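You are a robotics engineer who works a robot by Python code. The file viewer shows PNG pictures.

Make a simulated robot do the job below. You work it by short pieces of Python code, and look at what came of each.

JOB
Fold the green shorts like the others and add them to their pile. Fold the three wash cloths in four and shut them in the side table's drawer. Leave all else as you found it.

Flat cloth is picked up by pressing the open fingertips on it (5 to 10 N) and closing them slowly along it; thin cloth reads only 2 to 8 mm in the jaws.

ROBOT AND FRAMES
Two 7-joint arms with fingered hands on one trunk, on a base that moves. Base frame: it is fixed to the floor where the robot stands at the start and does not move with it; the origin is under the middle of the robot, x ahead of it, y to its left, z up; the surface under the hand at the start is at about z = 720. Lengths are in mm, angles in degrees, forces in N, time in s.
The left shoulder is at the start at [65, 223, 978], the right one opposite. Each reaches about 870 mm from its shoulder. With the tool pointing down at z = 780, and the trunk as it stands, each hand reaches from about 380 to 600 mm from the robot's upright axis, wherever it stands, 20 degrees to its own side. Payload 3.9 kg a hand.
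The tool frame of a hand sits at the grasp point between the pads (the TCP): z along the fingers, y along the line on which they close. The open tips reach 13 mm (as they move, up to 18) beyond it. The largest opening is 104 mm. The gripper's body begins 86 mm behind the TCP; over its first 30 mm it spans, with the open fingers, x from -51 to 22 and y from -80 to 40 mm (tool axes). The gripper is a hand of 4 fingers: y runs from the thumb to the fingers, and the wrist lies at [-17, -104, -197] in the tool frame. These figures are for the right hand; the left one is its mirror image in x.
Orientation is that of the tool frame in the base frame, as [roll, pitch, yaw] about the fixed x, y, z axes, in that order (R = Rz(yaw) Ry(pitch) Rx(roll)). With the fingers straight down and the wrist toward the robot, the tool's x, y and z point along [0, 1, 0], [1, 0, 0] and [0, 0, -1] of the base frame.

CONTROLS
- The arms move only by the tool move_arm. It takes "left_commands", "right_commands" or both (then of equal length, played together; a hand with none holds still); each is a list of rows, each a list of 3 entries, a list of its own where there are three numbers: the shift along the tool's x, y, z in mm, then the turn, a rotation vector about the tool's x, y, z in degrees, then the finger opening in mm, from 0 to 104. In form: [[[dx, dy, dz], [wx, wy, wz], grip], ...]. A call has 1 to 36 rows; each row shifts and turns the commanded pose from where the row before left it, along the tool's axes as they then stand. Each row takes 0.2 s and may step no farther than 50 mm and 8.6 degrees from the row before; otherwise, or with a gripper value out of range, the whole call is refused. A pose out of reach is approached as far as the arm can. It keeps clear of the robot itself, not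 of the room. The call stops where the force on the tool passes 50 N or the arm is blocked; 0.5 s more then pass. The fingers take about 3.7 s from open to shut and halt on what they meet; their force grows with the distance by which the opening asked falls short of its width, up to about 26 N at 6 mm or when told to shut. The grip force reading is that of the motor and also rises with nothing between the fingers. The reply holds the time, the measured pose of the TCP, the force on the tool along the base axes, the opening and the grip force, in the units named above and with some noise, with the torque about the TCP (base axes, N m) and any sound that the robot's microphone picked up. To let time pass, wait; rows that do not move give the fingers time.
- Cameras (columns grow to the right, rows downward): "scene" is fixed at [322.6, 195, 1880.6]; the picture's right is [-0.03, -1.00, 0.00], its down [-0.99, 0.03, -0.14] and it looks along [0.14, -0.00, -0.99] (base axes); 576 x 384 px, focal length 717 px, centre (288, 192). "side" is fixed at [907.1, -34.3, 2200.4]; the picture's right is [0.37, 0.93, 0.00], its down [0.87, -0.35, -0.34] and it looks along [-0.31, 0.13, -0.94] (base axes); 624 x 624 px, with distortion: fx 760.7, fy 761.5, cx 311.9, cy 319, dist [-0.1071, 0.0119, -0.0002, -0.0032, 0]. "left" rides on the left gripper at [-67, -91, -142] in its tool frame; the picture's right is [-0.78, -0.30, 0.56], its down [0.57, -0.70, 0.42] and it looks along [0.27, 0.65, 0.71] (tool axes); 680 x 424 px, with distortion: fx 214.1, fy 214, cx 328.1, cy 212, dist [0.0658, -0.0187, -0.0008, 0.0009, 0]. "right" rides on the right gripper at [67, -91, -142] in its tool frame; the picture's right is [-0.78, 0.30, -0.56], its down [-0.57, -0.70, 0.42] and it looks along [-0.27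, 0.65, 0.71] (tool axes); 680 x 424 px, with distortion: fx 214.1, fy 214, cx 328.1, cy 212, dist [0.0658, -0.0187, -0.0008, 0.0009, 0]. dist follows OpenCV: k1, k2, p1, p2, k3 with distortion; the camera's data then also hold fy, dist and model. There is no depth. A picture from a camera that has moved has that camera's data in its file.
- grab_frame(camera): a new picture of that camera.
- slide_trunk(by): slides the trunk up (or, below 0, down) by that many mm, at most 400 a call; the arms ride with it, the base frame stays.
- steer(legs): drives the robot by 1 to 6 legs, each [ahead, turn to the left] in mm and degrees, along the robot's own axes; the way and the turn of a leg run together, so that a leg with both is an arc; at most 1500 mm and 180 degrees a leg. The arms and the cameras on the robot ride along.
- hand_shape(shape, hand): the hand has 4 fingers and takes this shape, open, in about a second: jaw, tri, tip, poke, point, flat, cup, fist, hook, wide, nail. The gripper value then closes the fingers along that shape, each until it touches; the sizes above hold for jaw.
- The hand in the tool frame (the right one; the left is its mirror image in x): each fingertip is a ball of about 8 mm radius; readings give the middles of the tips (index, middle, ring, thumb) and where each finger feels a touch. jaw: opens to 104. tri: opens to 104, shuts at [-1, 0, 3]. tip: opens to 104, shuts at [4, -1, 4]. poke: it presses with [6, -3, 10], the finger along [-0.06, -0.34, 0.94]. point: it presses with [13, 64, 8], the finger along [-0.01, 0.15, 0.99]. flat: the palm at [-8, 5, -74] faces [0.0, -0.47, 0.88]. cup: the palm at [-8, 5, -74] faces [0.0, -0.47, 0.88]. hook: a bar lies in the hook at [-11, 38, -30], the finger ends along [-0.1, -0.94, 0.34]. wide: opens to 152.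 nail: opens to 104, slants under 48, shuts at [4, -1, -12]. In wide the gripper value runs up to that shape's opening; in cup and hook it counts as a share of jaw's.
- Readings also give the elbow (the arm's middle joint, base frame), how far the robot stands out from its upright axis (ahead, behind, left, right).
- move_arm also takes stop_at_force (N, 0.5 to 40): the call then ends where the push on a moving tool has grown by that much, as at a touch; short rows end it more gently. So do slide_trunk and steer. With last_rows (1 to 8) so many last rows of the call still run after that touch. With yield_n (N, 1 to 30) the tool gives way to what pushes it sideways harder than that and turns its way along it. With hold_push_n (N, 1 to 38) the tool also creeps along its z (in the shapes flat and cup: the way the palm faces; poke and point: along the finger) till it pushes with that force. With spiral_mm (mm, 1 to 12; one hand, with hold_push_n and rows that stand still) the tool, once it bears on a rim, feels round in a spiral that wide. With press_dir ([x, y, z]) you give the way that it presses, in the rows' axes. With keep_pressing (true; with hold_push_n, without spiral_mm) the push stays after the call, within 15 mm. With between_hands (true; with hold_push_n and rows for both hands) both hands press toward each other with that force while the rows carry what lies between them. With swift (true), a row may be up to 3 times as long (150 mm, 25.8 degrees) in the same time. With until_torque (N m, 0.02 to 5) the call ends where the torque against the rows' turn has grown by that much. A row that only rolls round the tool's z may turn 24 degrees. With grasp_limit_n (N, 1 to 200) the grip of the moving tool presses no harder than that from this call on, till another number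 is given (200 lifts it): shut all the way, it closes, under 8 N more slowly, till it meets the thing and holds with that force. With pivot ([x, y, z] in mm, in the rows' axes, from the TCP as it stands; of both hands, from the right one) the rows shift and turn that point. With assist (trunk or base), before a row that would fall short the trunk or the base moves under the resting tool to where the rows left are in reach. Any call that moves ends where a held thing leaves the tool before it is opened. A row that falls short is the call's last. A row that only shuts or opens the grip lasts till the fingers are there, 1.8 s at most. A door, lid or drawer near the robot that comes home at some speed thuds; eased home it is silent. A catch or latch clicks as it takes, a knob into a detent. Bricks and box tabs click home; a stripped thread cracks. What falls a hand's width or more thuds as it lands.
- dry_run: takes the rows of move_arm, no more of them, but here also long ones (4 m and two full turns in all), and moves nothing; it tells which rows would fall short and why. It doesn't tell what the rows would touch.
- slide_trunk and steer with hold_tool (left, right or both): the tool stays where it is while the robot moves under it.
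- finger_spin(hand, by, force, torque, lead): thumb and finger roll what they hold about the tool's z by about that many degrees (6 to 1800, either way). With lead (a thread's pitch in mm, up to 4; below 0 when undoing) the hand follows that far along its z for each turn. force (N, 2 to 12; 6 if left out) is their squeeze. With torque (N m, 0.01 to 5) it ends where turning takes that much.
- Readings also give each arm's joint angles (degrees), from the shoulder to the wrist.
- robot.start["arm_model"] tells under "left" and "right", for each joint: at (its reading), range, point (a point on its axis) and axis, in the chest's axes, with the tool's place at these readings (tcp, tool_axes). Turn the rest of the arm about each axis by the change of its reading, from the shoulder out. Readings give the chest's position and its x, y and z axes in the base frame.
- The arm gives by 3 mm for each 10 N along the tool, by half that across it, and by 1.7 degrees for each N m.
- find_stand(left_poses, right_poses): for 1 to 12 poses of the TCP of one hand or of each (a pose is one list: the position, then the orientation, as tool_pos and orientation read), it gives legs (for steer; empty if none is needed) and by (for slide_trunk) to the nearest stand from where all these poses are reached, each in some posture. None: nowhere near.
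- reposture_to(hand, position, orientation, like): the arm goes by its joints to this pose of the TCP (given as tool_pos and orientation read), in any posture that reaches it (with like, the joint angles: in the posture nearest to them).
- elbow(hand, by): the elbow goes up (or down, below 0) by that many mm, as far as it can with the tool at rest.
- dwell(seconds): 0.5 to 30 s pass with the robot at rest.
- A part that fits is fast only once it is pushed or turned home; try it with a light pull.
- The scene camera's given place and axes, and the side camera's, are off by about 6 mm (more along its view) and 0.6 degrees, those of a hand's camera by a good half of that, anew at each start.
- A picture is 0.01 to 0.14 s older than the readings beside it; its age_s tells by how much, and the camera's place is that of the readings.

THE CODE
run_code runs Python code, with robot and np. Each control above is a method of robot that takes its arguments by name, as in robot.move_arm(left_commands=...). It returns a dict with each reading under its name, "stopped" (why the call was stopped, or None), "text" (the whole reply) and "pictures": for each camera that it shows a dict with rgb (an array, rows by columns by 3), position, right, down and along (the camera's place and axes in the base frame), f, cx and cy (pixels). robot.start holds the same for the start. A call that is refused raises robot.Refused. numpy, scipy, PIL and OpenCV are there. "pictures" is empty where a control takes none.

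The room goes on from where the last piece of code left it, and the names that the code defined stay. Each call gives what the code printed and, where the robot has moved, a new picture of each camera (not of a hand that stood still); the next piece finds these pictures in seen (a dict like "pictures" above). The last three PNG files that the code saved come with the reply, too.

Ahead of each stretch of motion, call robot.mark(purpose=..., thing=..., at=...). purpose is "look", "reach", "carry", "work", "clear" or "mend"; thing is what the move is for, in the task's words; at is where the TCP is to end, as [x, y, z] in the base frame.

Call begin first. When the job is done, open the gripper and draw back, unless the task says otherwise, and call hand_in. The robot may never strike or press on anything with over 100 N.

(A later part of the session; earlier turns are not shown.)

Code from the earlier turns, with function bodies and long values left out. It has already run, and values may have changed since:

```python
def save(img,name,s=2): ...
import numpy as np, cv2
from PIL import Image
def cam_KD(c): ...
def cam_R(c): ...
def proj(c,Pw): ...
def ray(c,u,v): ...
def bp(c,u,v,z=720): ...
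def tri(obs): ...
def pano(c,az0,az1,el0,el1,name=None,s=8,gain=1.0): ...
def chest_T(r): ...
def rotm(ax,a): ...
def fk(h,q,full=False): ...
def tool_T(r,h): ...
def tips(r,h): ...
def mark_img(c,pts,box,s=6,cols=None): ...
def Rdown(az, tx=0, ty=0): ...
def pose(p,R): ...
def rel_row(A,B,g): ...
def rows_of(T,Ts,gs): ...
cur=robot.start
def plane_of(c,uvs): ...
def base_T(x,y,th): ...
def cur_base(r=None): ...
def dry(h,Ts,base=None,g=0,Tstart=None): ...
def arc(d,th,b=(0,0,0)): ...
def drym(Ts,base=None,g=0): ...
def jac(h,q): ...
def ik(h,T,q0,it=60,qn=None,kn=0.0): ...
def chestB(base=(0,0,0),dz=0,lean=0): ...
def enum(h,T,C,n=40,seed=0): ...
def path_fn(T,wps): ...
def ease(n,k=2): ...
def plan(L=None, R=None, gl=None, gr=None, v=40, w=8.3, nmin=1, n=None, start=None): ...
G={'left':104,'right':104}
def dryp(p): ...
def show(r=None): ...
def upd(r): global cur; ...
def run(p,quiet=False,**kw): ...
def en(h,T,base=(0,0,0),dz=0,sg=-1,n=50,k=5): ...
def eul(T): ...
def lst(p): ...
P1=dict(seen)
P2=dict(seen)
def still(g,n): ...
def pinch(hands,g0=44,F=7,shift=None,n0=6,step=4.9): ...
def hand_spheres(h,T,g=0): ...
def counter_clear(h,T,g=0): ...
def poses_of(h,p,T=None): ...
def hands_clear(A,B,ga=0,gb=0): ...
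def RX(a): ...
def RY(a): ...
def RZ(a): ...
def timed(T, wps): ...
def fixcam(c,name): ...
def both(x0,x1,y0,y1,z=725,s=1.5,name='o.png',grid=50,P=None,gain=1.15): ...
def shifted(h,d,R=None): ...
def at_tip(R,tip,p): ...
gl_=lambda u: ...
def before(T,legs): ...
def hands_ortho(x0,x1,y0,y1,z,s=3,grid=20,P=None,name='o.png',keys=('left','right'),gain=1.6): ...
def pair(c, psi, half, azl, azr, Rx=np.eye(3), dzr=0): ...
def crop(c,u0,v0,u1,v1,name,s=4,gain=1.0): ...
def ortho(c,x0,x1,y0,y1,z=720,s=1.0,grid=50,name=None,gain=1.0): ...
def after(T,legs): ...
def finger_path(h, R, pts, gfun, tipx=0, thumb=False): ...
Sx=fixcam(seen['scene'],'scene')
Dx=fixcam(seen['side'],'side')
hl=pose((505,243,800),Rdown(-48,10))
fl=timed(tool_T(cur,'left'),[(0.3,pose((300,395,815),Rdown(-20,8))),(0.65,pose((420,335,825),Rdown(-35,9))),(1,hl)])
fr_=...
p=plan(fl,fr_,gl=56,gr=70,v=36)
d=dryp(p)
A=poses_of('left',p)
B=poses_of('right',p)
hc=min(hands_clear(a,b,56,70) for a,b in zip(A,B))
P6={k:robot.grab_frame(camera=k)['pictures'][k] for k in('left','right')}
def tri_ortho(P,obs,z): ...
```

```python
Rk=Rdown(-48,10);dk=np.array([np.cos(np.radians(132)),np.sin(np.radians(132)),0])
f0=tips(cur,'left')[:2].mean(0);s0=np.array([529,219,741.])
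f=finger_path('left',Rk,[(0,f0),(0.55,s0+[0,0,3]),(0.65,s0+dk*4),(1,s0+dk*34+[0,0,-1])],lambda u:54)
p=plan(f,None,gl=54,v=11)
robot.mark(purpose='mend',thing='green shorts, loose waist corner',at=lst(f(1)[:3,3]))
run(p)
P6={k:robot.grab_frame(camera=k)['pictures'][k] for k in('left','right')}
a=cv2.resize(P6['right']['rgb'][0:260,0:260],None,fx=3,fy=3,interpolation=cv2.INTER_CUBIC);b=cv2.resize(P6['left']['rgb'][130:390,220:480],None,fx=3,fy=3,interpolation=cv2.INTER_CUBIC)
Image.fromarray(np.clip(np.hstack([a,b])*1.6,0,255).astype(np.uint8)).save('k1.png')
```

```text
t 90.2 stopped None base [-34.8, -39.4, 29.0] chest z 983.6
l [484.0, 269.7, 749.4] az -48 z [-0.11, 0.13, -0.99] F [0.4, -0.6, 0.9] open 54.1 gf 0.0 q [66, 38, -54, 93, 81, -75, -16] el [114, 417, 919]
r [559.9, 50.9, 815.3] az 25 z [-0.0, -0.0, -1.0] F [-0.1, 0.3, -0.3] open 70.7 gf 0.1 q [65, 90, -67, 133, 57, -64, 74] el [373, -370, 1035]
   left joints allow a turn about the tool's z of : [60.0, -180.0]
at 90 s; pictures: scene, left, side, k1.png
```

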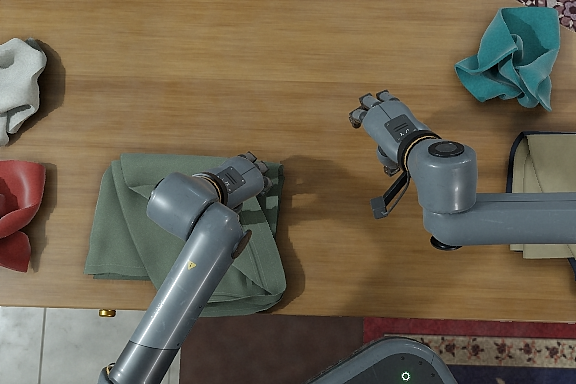

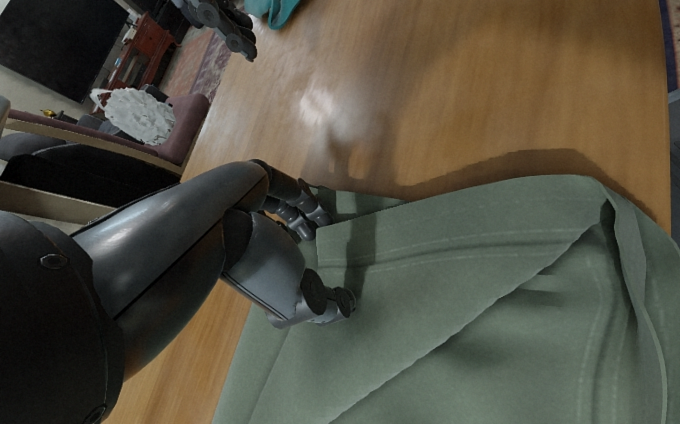

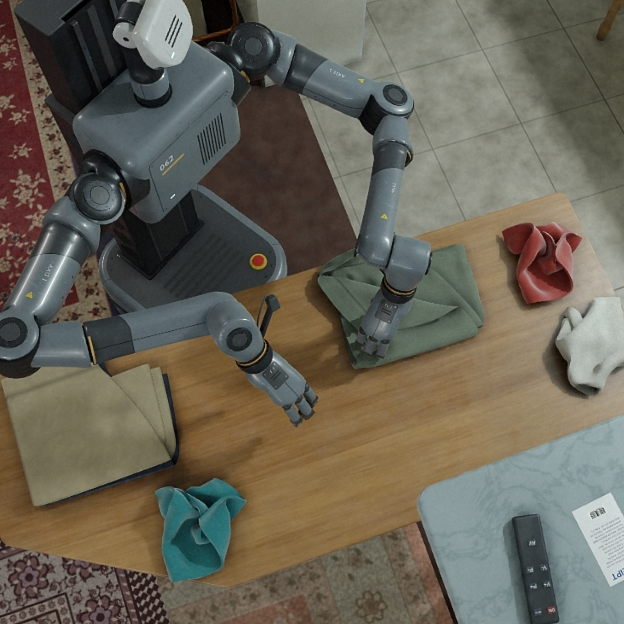

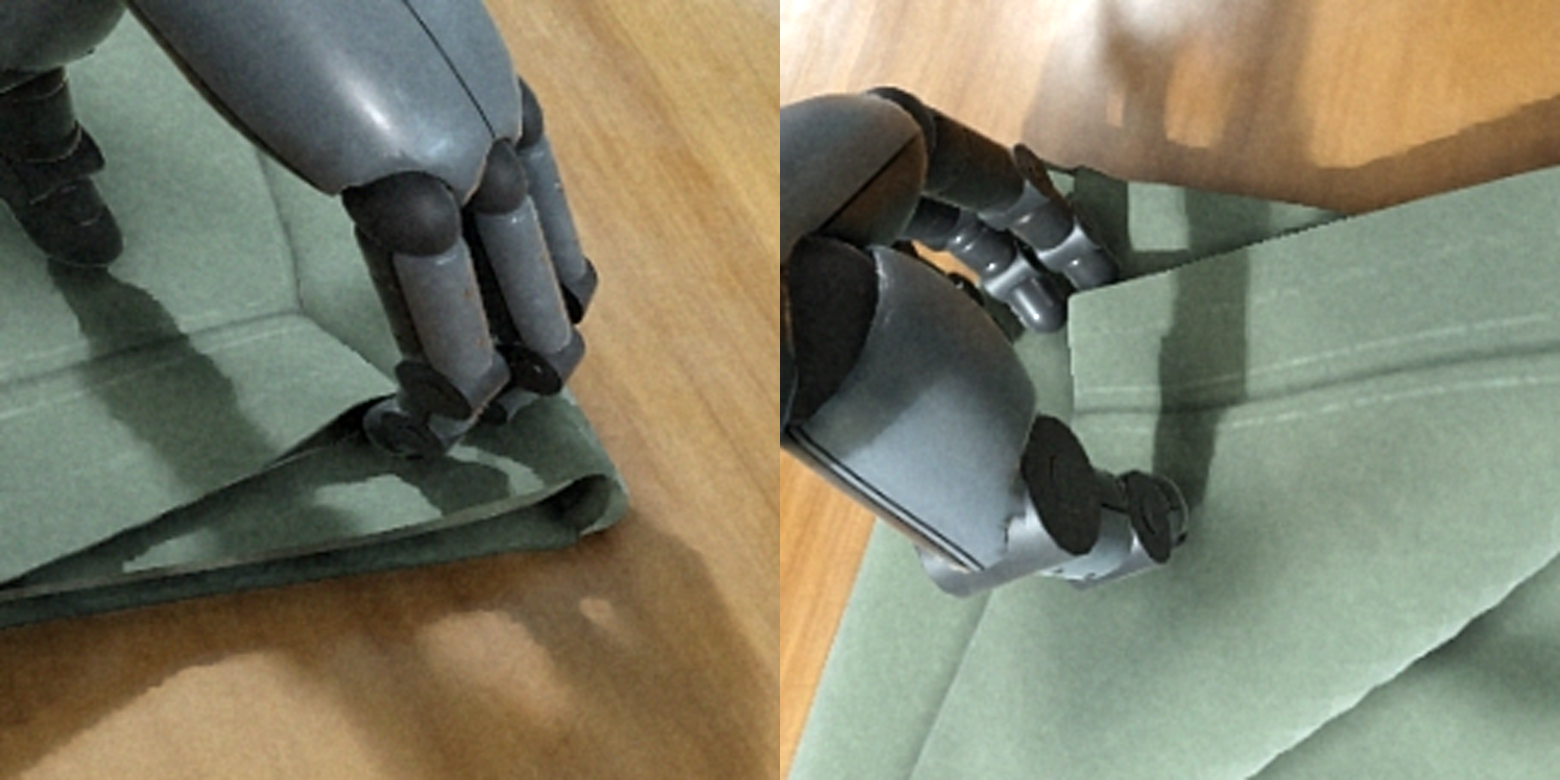

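```python
robot.mark(purpose='mend',thing='green shorts, loose waist corner',at=[465,285,790])
run({'left_commands':[[[0,0,0],[0,0,0],max(0,54-5.4*(i+1))] for i in range(10)]+still(0,2)},quiet=True)
print(cur['left_opening'],cur['left_wrist_force'])
def closeups(name='k1.png',rbox=(0,0,260,260),lbox=(220,130,480,390),gain=1.6):
    P={k:robot.grab_frame(camera=k)['pictures'][k] for k in('left','right')}
    out=[]
    for k,(u0,v0,u1,v1) in(('right',rbox),('left',lbox)):
        s=720/(v1-v0);out.append(cv2.resize(P[k]['rgb'][v0:v1,u0:u1],(int((u1-u0)*s),720),interpolation=cv2.INTER_CUBIC))
    Image.fromarray(np.clip(np.hstack(out)*float(gain),0,255).astype(np.uint8)).save(name);return P
run(plan([shifted('left',[-12,12,32],Rdown(-48,5))],None,gl=0,v=14))
P6=closeups()
```

```text
6.1 [0.4, -0.1, 0.6]
t 95.2 stopped None base [-34.8, -39.4, 29.1] chest z 983.6
l [472.1, 281.8, 782.3] az -48 z [-0.06, 0.06, -1.0] F [0.1, 0.1, 0.0] open 2.1 gf 25.7 q [63, 43, -49, 98, 84, -74, -17] el [92, 434, 922]
r [560.0, 50.9, 815.3] az 25 z [-0.0, -0.0, -1.0] F [-0.2, 0.3, -0.3] open 70.7 gf 0.1 q [65, 90, -67, 133, 57, -64, 74] el [373, -370, 1035]
   left joints allow a turn about the tool's z of : [80.0, -200.0]
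at 95 s; pictures: scene, left, side, k1.png
```

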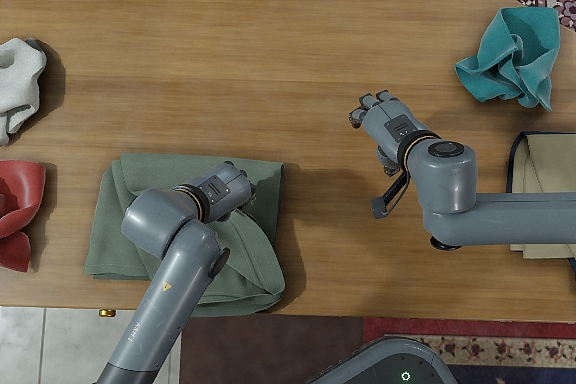

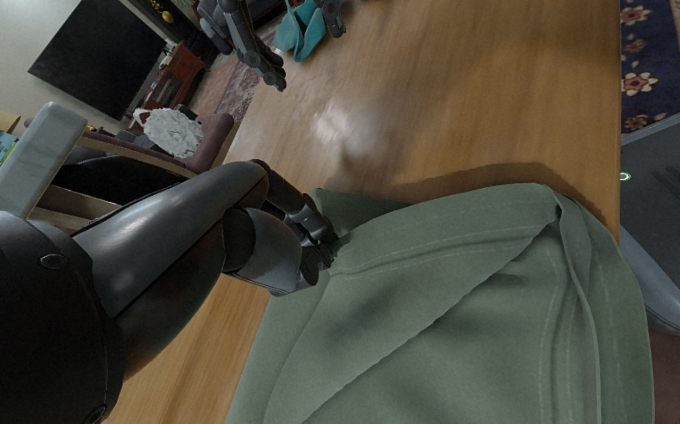

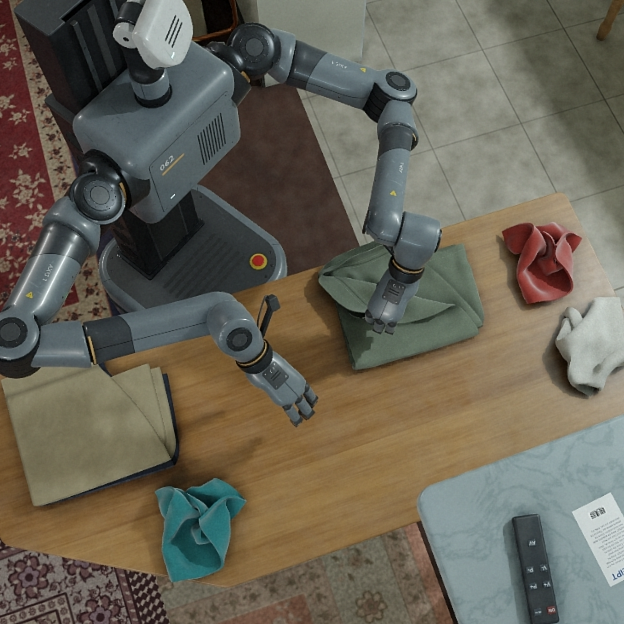

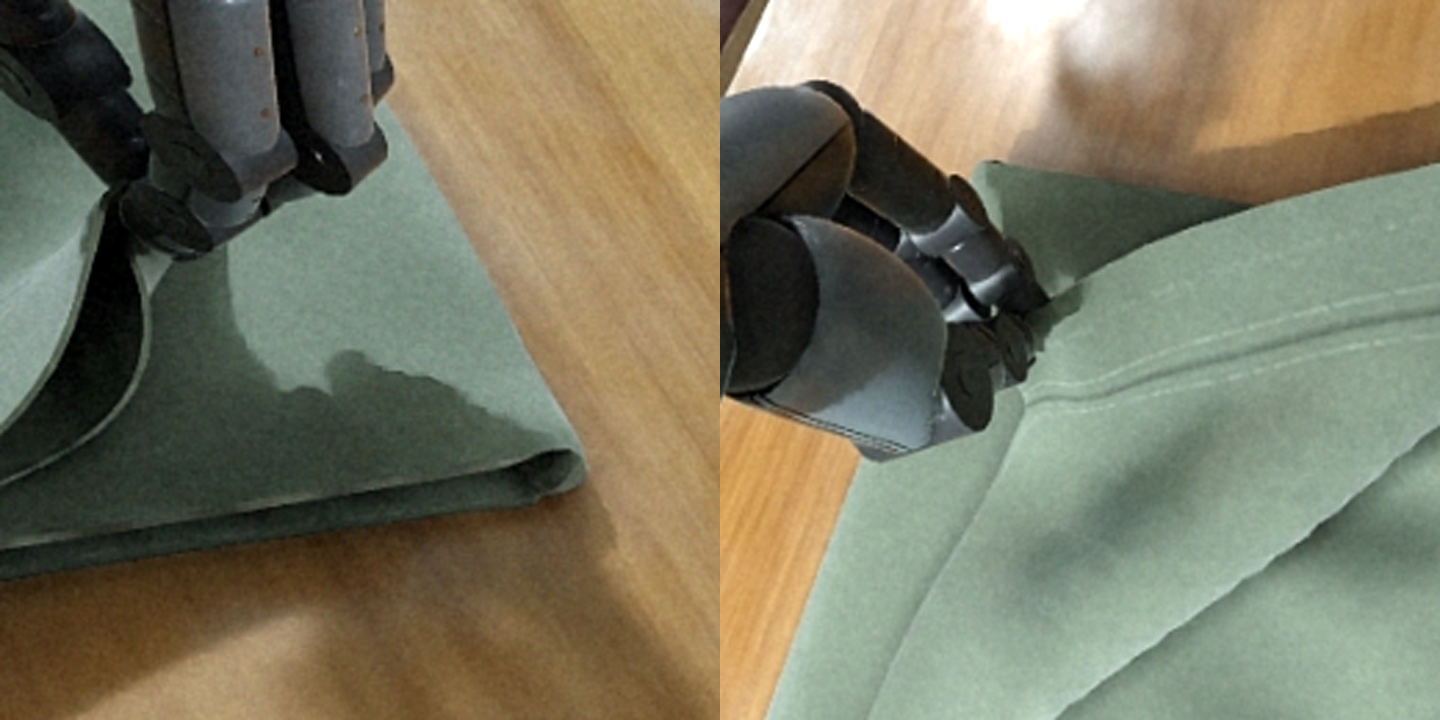

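```python
W=[pose((420,305,835),Rdown(-48,-2)),pose((365,350,805),Rdown(-48,-10)),pose((328,380,750),Rdown(-48,-16))]
p=plan(W,None,gl=0,v=20);d=dryp(p);print(d)
if 'every' in d[1]:
    robot.mark(purpose='mend',thing='green shorts, loose waist corner',at=[328,380,750])
    run(p)
    P7=both(270,620,170,570,z=735,s=1.9)
```

```text
(14, 'every row is in reach')
t 98.4 stopped None base [-34.8, -39.4, 29.0] chest z 983.8
l [326.8, 379.2, 749.9] az -48 z [0.18, -0.2, -0.96] F [0.5, 0.2, -0.2] open 1.8 gf 26.0 q [22, 70, -19, 118, 109, -59, -44] el [-118, 469, 897]
r [560.1, 50.8, 815.2] az 25 z [-0.0, -0.0, -1.0] F [-0.1, 0.3, -0.4] open 70.7 gf 0.1 q [65, 90, -67, 133, 57, -64, 74] el [373, -370, 1035]
   left joints allow a turn about the tool's z of : [150.0, -180.0]
at 98 s; pictures: scene, left, side, o.png
```

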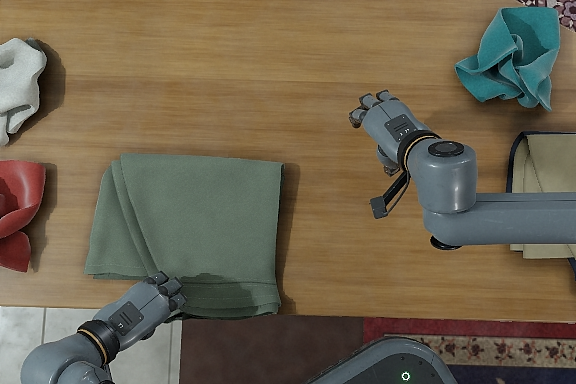

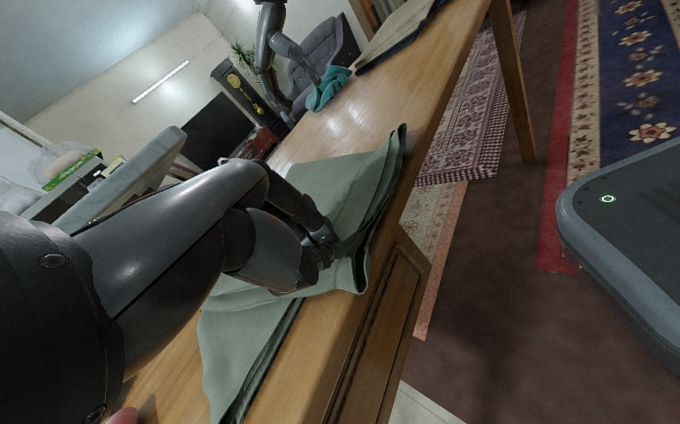

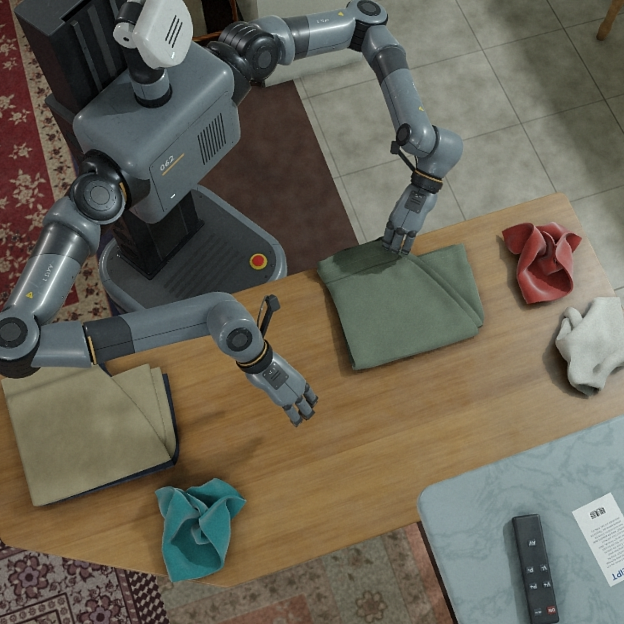

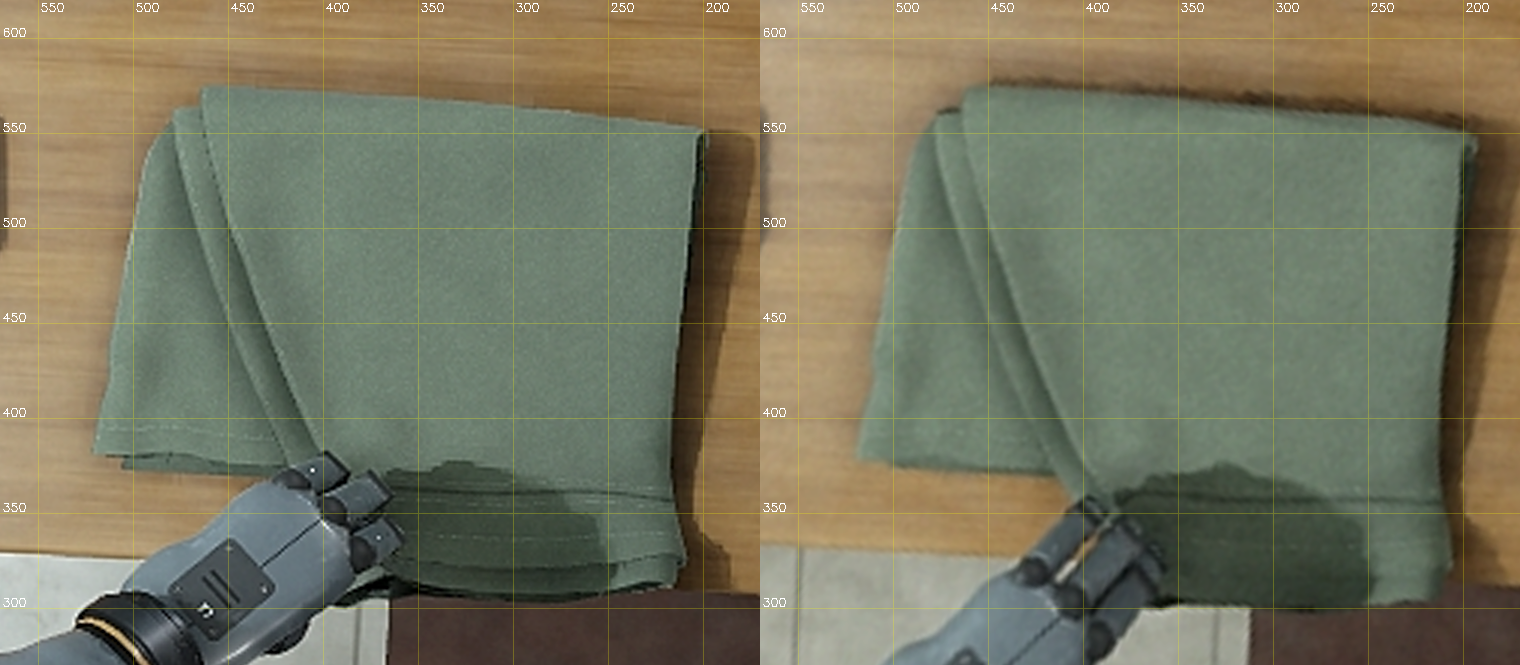

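```python
robot.mark(purpose='clear',thing='green shorts',at=[305,400,790])
run(plan([shifted('left',[-5,4,-2])],None,gl=0,n=1),quiet=True)
run({'left_commands':[[[0,-8,0],[0,0,0],24]]},quiet=True)
run(plan([shifted('left',[-12,13,8],Rdown(-48,-10)),shifted('left',[-15,18,55],Rdown(-40,0))],None,gl=40,v=20))
Dx=fixcam(P1['side'],'side');Rr1=P1['right']
for nm,a,b in [('farL',(166,456),(311,184.5)),('farR',(34.5,505),(340,361)),('nearL',(93.5,351),(73.5,219))]:
    print(nm,tri([(Dx,*a),(Rr1,*b)]))
ortho(fixcam(P2['side'],'side'),270,640,-520,-110,z=745,s=2.5,name='pile.png',gain=1.2)
```

```text
t 101.9 stopped None base [-34.8, -39.4, 29.1] chest z 983.6
l [302.5, 407.1, 801.2] az -40 z [-0.0, 0.0, -1.0] F [0.0, -0.1, 0.1] open 39.8 gf 0.1 q [31, 80, -21, 124, 103, -67, -24] el [-119, 481, 954]
r [560.0, 50.9, 815.3] az 25 z [-0.0, -0.0, -1.0] F [-0.1, 0.2, -0.5] open 70.7 gf 0.0 q [65, 90, -67, 133, 57, -64, 74] el [373, -370, 1035]
   left joints allow a turn about the tool's z of : [160.0, -170.0]
farL (array([ 580.8, -208. ,  761.4]), [2.038463191507682, 2.0384631915076827])
farR (array([ 574.8, -471.1,  754.8]), [0.9784894336357726, 0.9784894336356965])
nearL (array([ 318. , -278.9,  738.7]), [0.21889770299168967, 0.21889770299166036])
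at 102 s; pictures: scene, left, side, pile.png
```

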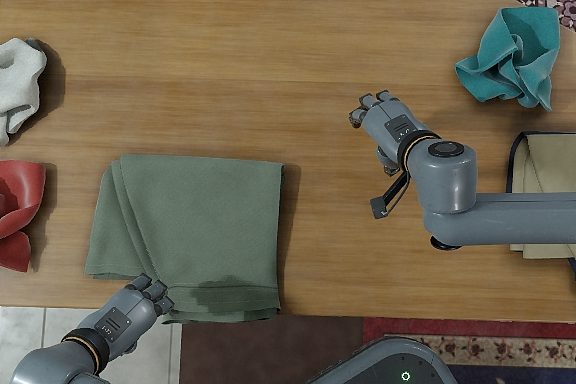

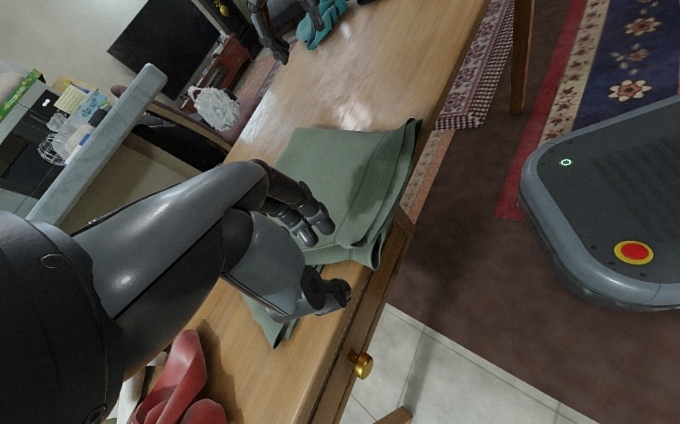

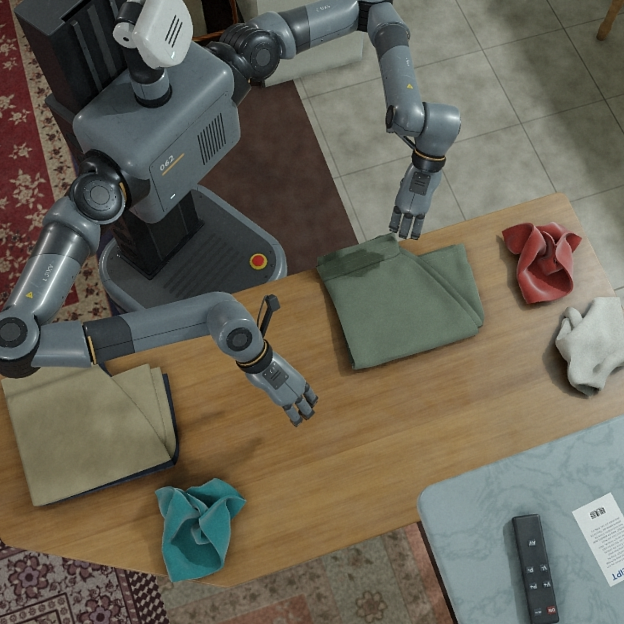

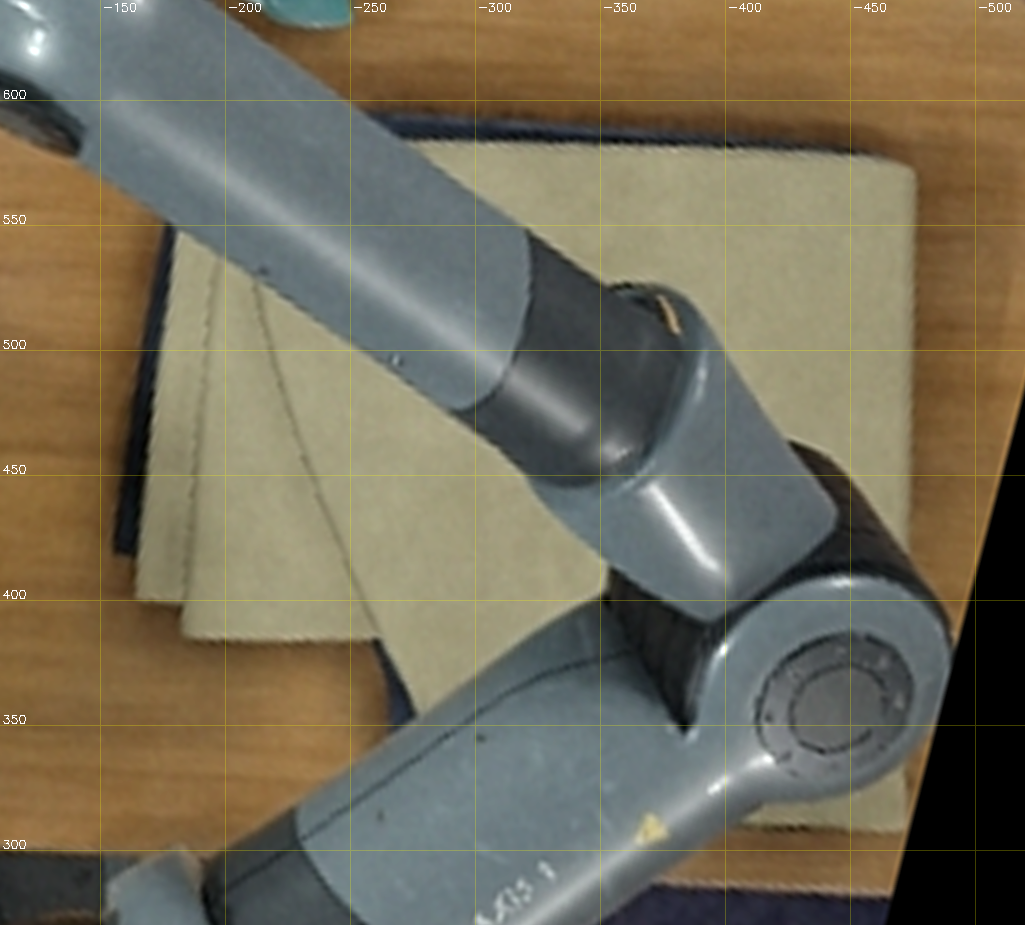

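```python
def dvec(az): return np.array([np.cos(np.radians(az)),np.sin(np.radians(az)),0])
def scoop_fn(az,fstart,g0=54,g1=18,t0=16,t1=26):
    # fstart: centre of the finger tips (between index and middle) at the start; thumb stays in place
    d=dvec(az);th=np.array(fstart,float)-d*(g0+17)*np.cos(np.radians(t0))
    gf=lambda u:g0+(g1-g0)*u
    def f(u):
        g=gf(u);t=t0+(t1-t0)*u
        return at_tip(Rdown(az,t),(0,g/2+8,3.7),th+d*(g+17)*np.cos(np.radians(t)))
    return f,gf
legs=[[80,0]];b=after(np.eye(4),legs)[1];print(b)
M=cur_base()@np.linalg.inv(base_T(*b))
fL,gf=scoop_fn(-8,(584,428,726));fR,_=scoop_fn(-2,(566,226,730))
up=lambda T,dz:pose(T[:3,3]+[0,0,dz],T[:3,:3])
aL=after(tool_T(cur,'left'),legs)[0];aR=after(tool_T(cur,'right'),legs)[0]
wl=[up(fL(0),55),fL(0),fL(1),pose((480,440,1000),Rdown(-8,0))];wr=[up(fR(0),55),fR(0),fR(1),pose((465,236,1000),Rdown(-2,0))]
p=plan([M@T for T in wl],[M@T for T in wr],gl=54,gr=54);print(dryp(p))
print(fL(1)[:3,3],fR(1)[:3,3])
for th in(-15,-22):
    b2=(b[0],b[1],th)
    for nm,c,t in(('start',(330,-333,1010),0),('end',(550,-343,782),25)):
        l,r=pair(c,-1.5,102,-3,3,RY(t))
        for h,T in(('left',l),('right',r)):
            q,e,pts=ik(h,np.linalg.inv(chestB(b2,3,1.0))@T,[60,50,-50,110,70,-70,20],kn=0.0)
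            print(th,nm,h,q,round(e,1))
```

```text
(np.float64(35.10177784283722), np.float64(-0.4931695661207556), 29.1)
(25, 'every row is in reach')
[534.  435.  736.8] [515.6 227.8 740.8]
-15 start left [ 117.3   21.1  -59.   111.    90.  -115.   122.3] 0.0
-15 start right [ 61.4 146.5 -38.9 131.4 141.4 -56.8  -2.7] 0.0
-15 end left [ 77.1  16.3 -60.3  80.8  63.1 -98.5  84. ] 0.0
-15 end right [ 56.8  66.4 -46.5  90.   81.8 -84.6  16.6] 0.0
-22 start left [ 118.    29.   -61.   115.8   95.1 -115.   126.8] 0.0
-22 start right [ 52.1 135.7 -26.5 128.9 137.6 -55.8   1.8] 0.0
-22 end left [  72.    26.7  -57.8   90.6   63.3 -101.1   88.3] 0.0
-22 end right [ 64.7  54.9 -51.4  82.8  79.6 -85.6  14.7] 0.0
at 102 s; pictures: scene, side
```

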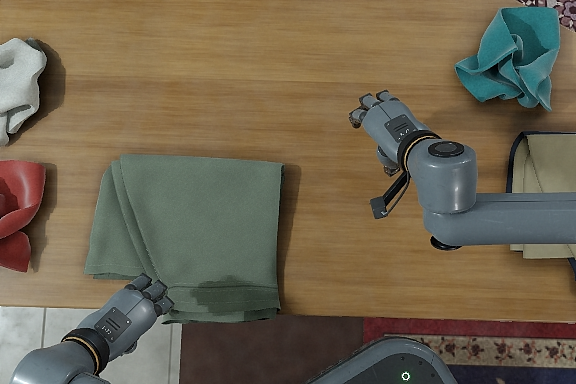

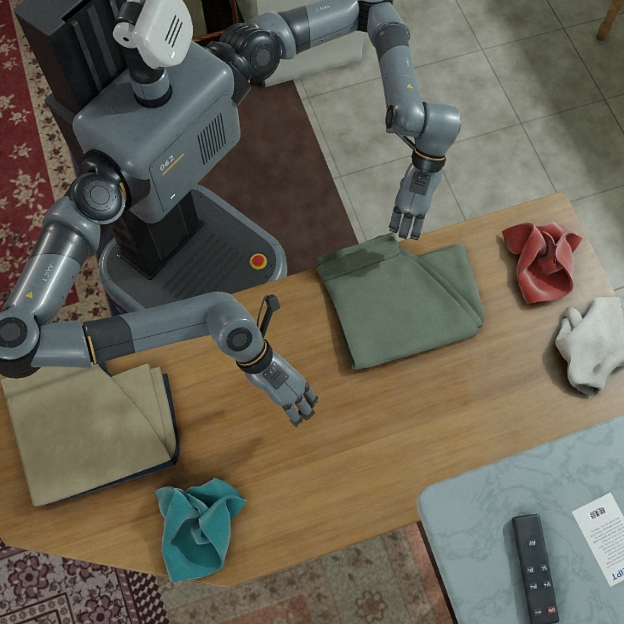

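```python
robot.mark(purpose='reach',thing='green shorts, folded',at=lst(fL(0)[:3,3]))
upd(robot.steer(legs=legs))
wl=[pose((470,435,815),Rdown(-18,8)),up(fL(0),45),up(fL(0),12)];wr=[pose((570,180,810),Rdown(8,10)),up(fR(0),45),up(fR(0),12)]
p=plan(wl,wr,gl=54,gr=54,v=28);d=dryp(p);print(d)
if 'every' in d[1]:
    run(p)
    P8=closeups(rbox=(130,20,430,380),lbox=(250,20,550,380))
```

```text
(13, 'every row is in reach')
t 106.8 stopped None base [34.0, 3.0, 29.1] chest z 982.7
l [551.6, 433.2, 751.0] az -8 z [-0.27, 0.04, -0.96] F [-0.1, -0.3, 0.4] open 51.5 gf 0.0 q [64, 44, -52, 87, 69, -79, 13] el [160, 473, 924]
r [532.3, 227.8, 755.6] az -2 z [-0.28, 0.01, -0.96] F [0.1, 0.4, 0.5] open 53.6 gf 0.1 q [74, 51, -72, 117, 65, -93, 111] el [510, -160, 974]
   left joints allow a turn about the tool's z of : [60.0, -30.0]
   right joints allow a turn about the tool's z of : [110.0, -200.0]
at 107 s; pictures: scene, right, left, side, k1.png
```

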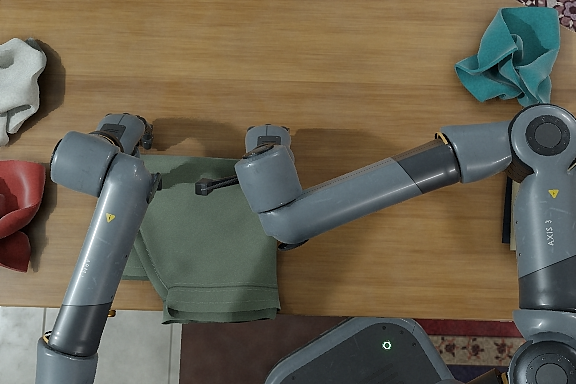

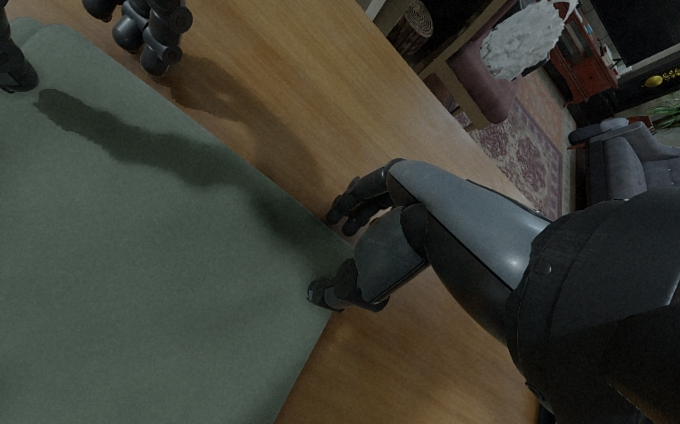

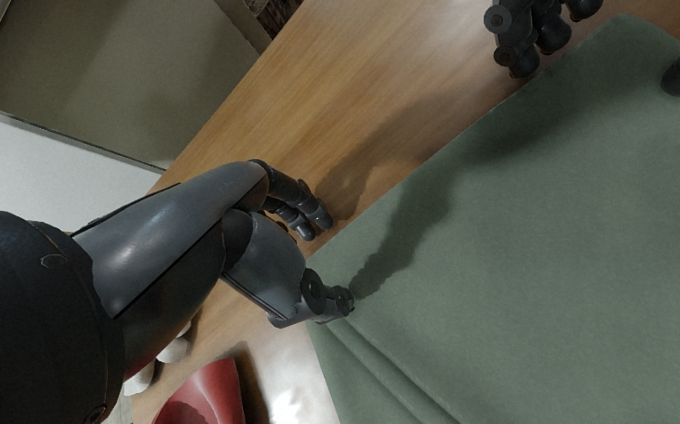

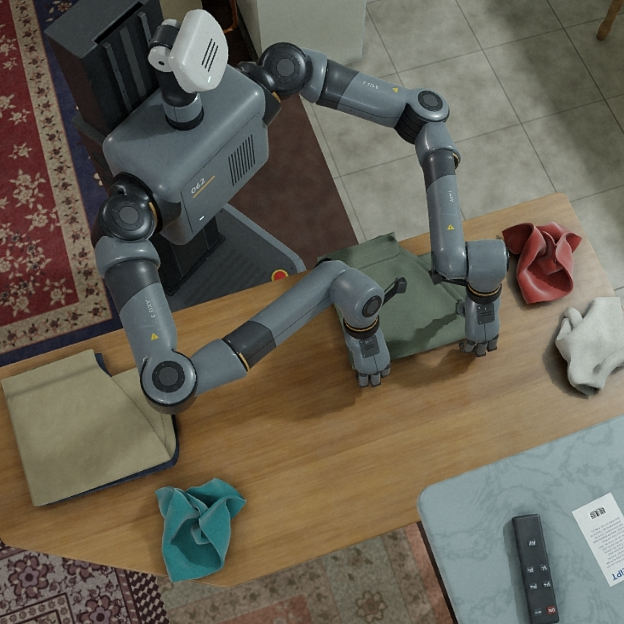

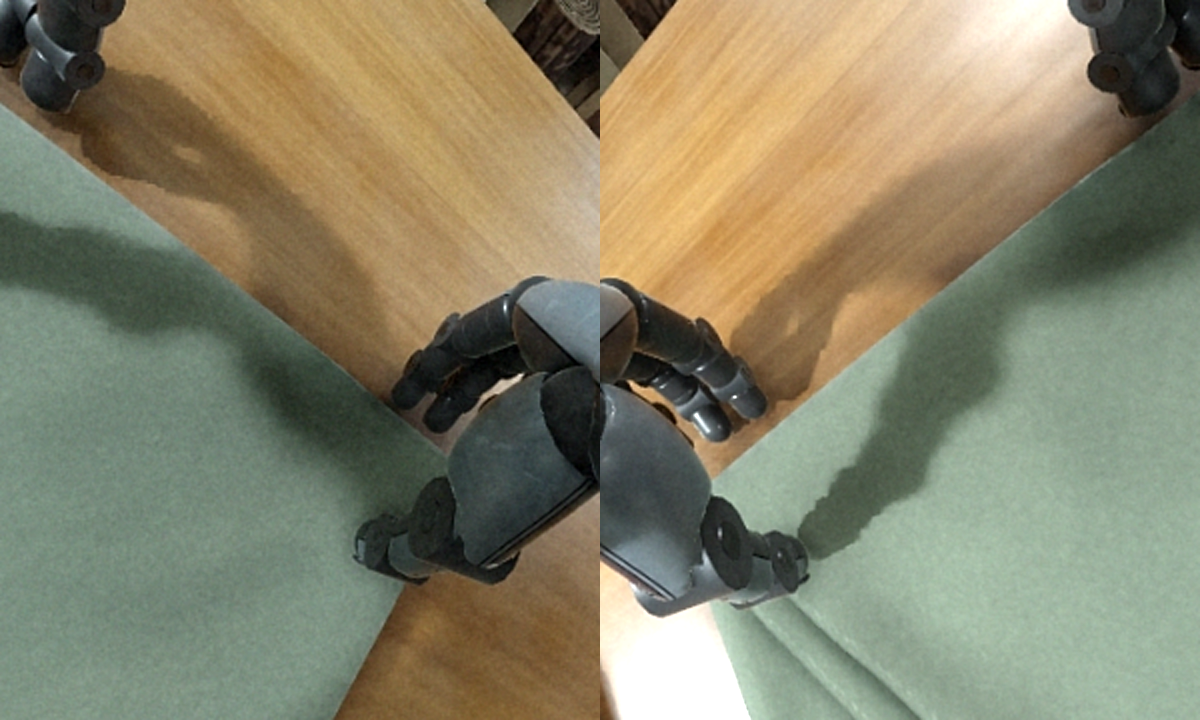

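```python
robot.mark(purpose='work',thing='green shorts, grip the thick fold',at=lst(fL(1)[:3,3]))
run(plan([shifted('left',[0,0,-12])],[shifted('right',[3,0,-12])],gl=54,gr=54,n=2),quiet=True)
r=run({'left_commands':still(54,6),'right_commands':still(54,6)},hold_push_n=5,quiet=True)
for h in('left','right'): print(h,cur[h+'_wrist_force'],tips(cur,h))
if min(cur['left_wrist_force'][2],cur['right_wrist_force'][2])<3:
    r=run({'left_commands':still(54,4),'right_commands':still(54,4)},hold_push_n=5,quiet=True)
    for h in('left','right'): print(h,cur[h+'_wrist_force'],tips(cur,h))
print(r['text'][-900:] if 'touch' in r['text'] else '')
```

```text
left [0.3, -0.5, 5.3] [[581.  417.7 728.2]
 [584.9 438.3 727.6]
 [589.8 459.9 731.9]
 [515.6 437.3 747.6]]
right [-0.6, 0.2, 5.5] [[568.1 236.2 733.5]
 [567.5 214.7 732.5]
 [567.4 193.9 736. ]
 [500.2 228.2 752.6]]
t_elbow: [159.0, 473.0, 918.9]
right_tool_pos: [535.6, 227.3, 746.0]
right_orientation: [-164.6, 0.0, 88.0]
right_wrist_force: [-0.6, 0.2, 5.5]
right_mean force: [-0.24, 0.15, 4.79]
right_torque: [0.0, -0.22, -0.03]
right_opening: 53.4
right_grip_force: 0.0
right_shape: jaw
right_fingertips: [[10.0, 34.3, 3.5], [-11.5, 34.7, 4.4], [-32.3, 34.4, 0.9], [-0.3, -35.9, 3.0]]
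right_touch: [[11.8, 36.1, 13.0], -, -, -]
right_joint angles: [72.8, 51.1, -72.6, 116.0, 62.9, -92.3, 110.6]
right_elbow: [509.1, -160.8, 969.0]
left joints allow a turn about the tool's z of: [50.0, -30.0]
right joints allow a turn about the tool's z of: [110.0, -200.0]
trunk travel left (down, up): [-432.0, 508.0]
robot x, y, heading: [34.0, 3.0, 29.1]
stands out: [740.0, 240.0, 450.0, 420.0]
chest position: [35.7, 22.0, 982.6]
chest axes: [[0.8751, 0.4838, -0.0109], [-0.4839, 0.8749, -0.0191], [0.0003, 0.022, 0.9998]]
at 109 s; pictures: scene, right, left, side
```

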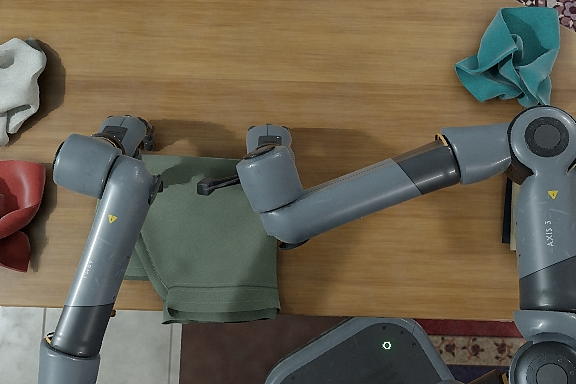

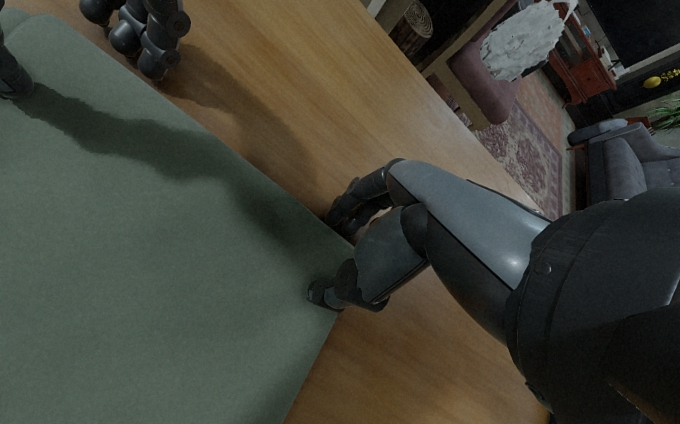

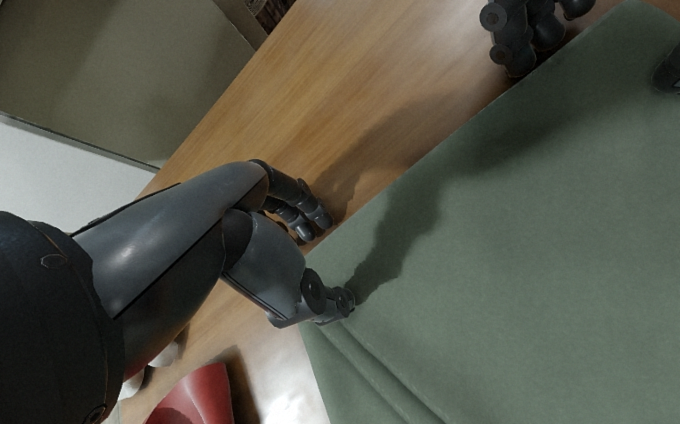

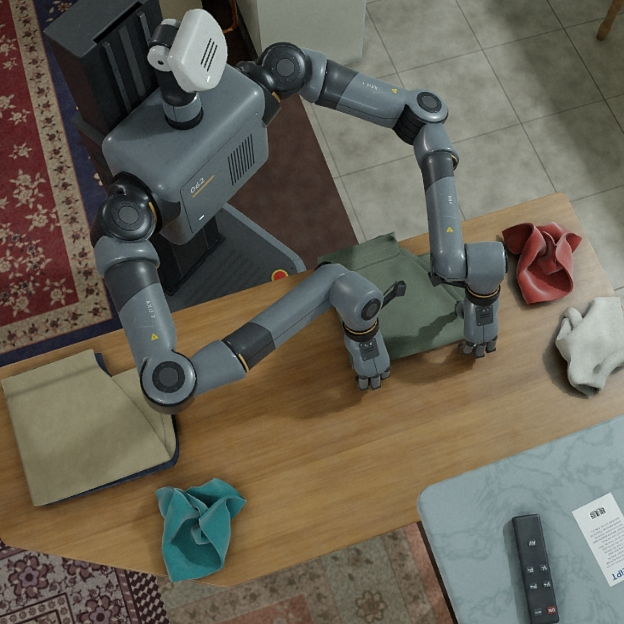

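```python
def az_of(T): return np.degrees(np.arctan2(T[1,1],T[0,1]))
def scoop_rows(h,dh,g1=18,n=9,n0=2,dz=0.0,dh1=None):
    T=tool_T(cur,h);g0=G[h];az=az_of(T);d=dvec(az)
    t_now=np.degrees(np.arcsin(-T[2,1]))
    f0=T[:3,3]+T[:3,:3]@np.array([0,g0/2+8,3.7])
    dh1=dh if dh1 is None else dh1
    t0=np.degrees(np.arcsin(dh/(g0+17)));Ts=[];gs=[]
    for i in range(n0):
        Ts.append(at_tip(Rdown(az,t_now+(t0-t_now)*(i+1)/n0),(0,g0/2+8,3.7),f0));gs.append(g0)
    th=f0-d*(g0+17)*np.cos(np.radians(t0))
    for i in range(n):
        u=(i+1)/n;g=g0+(g1-g0)*u;t=np.degrees(np.arcsin((dh+(dh1-dh)*u)/(g+17)))
        Ts.append(at_tip(Rdown(az,t),(0,g/2+8,3.7),th+d*(g+17)*np.cos(np.radians(t))+[0,0,dz*u]));gs.append(g)
    return rows_of(T,Ts,gs)
p={h+'_commands':scoop_rows(h,12.5)+[[[0,0,0],[0,0,0],12],[[0,0,0],[0,0,0],6]]+still(0,2) for h in('left','right')}
r=run(p,hold_push_n=6)
for h in('left','right'): print(h,r[h+'_fingertips'],r.get(h+'_touch'))
P8=closeups(rbox=(0,0,430,380),lbox=(250,0,680,380))
```

```text
t 113.2 stopped None base [34.0, 3.0, 29.1] chest z 982.6
l [533.1, 434.1, 737.2] az -8 z [-0.36, 0.05, -0.93] F [1.1, -3.2, 7.4] open 10.9 gf 26.0 q [64, 44, -53, 86, 70, -82, 13] el [160, 473, 922]
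r [516.3, 228.3, 741.0] az -2 z [-0.36, 0.01, -0.93] F [2.1, 2.1, 5.0] open 12.0 gf 26.2 q [71, 50, -70, 116, 68, -92, 110] el [508, -161, 961]
   left_mean force : [1.59, -2.41, 6.4]
   left_touch : [[-6.9, 15.7, 12.5], None, None, None]
   right_mean force : [2.18, 1.87, 5.69]
   left joints allow a turn about the tool's z of : [50.0, -30.0]
   right joints allow a turn about the tool's z of : [110.0, -190.0]
left [[-8.2, 15.2, 3.7], [10.5, 15.2, 3.8], [30.7, 9.7, 1.0], [-2.5, -5.2, 0.4]] [[-6.9, 15.7, 12.5], None, None, None]
right [[8.3, 14.0, 4.2], [-11.1, 15.8, 4.3], [-30.2, 11.8, 0.2], [0.8, -6.3, 0.0]] None
at 114 s; pictures: scene, right, left, side, k1.png
```

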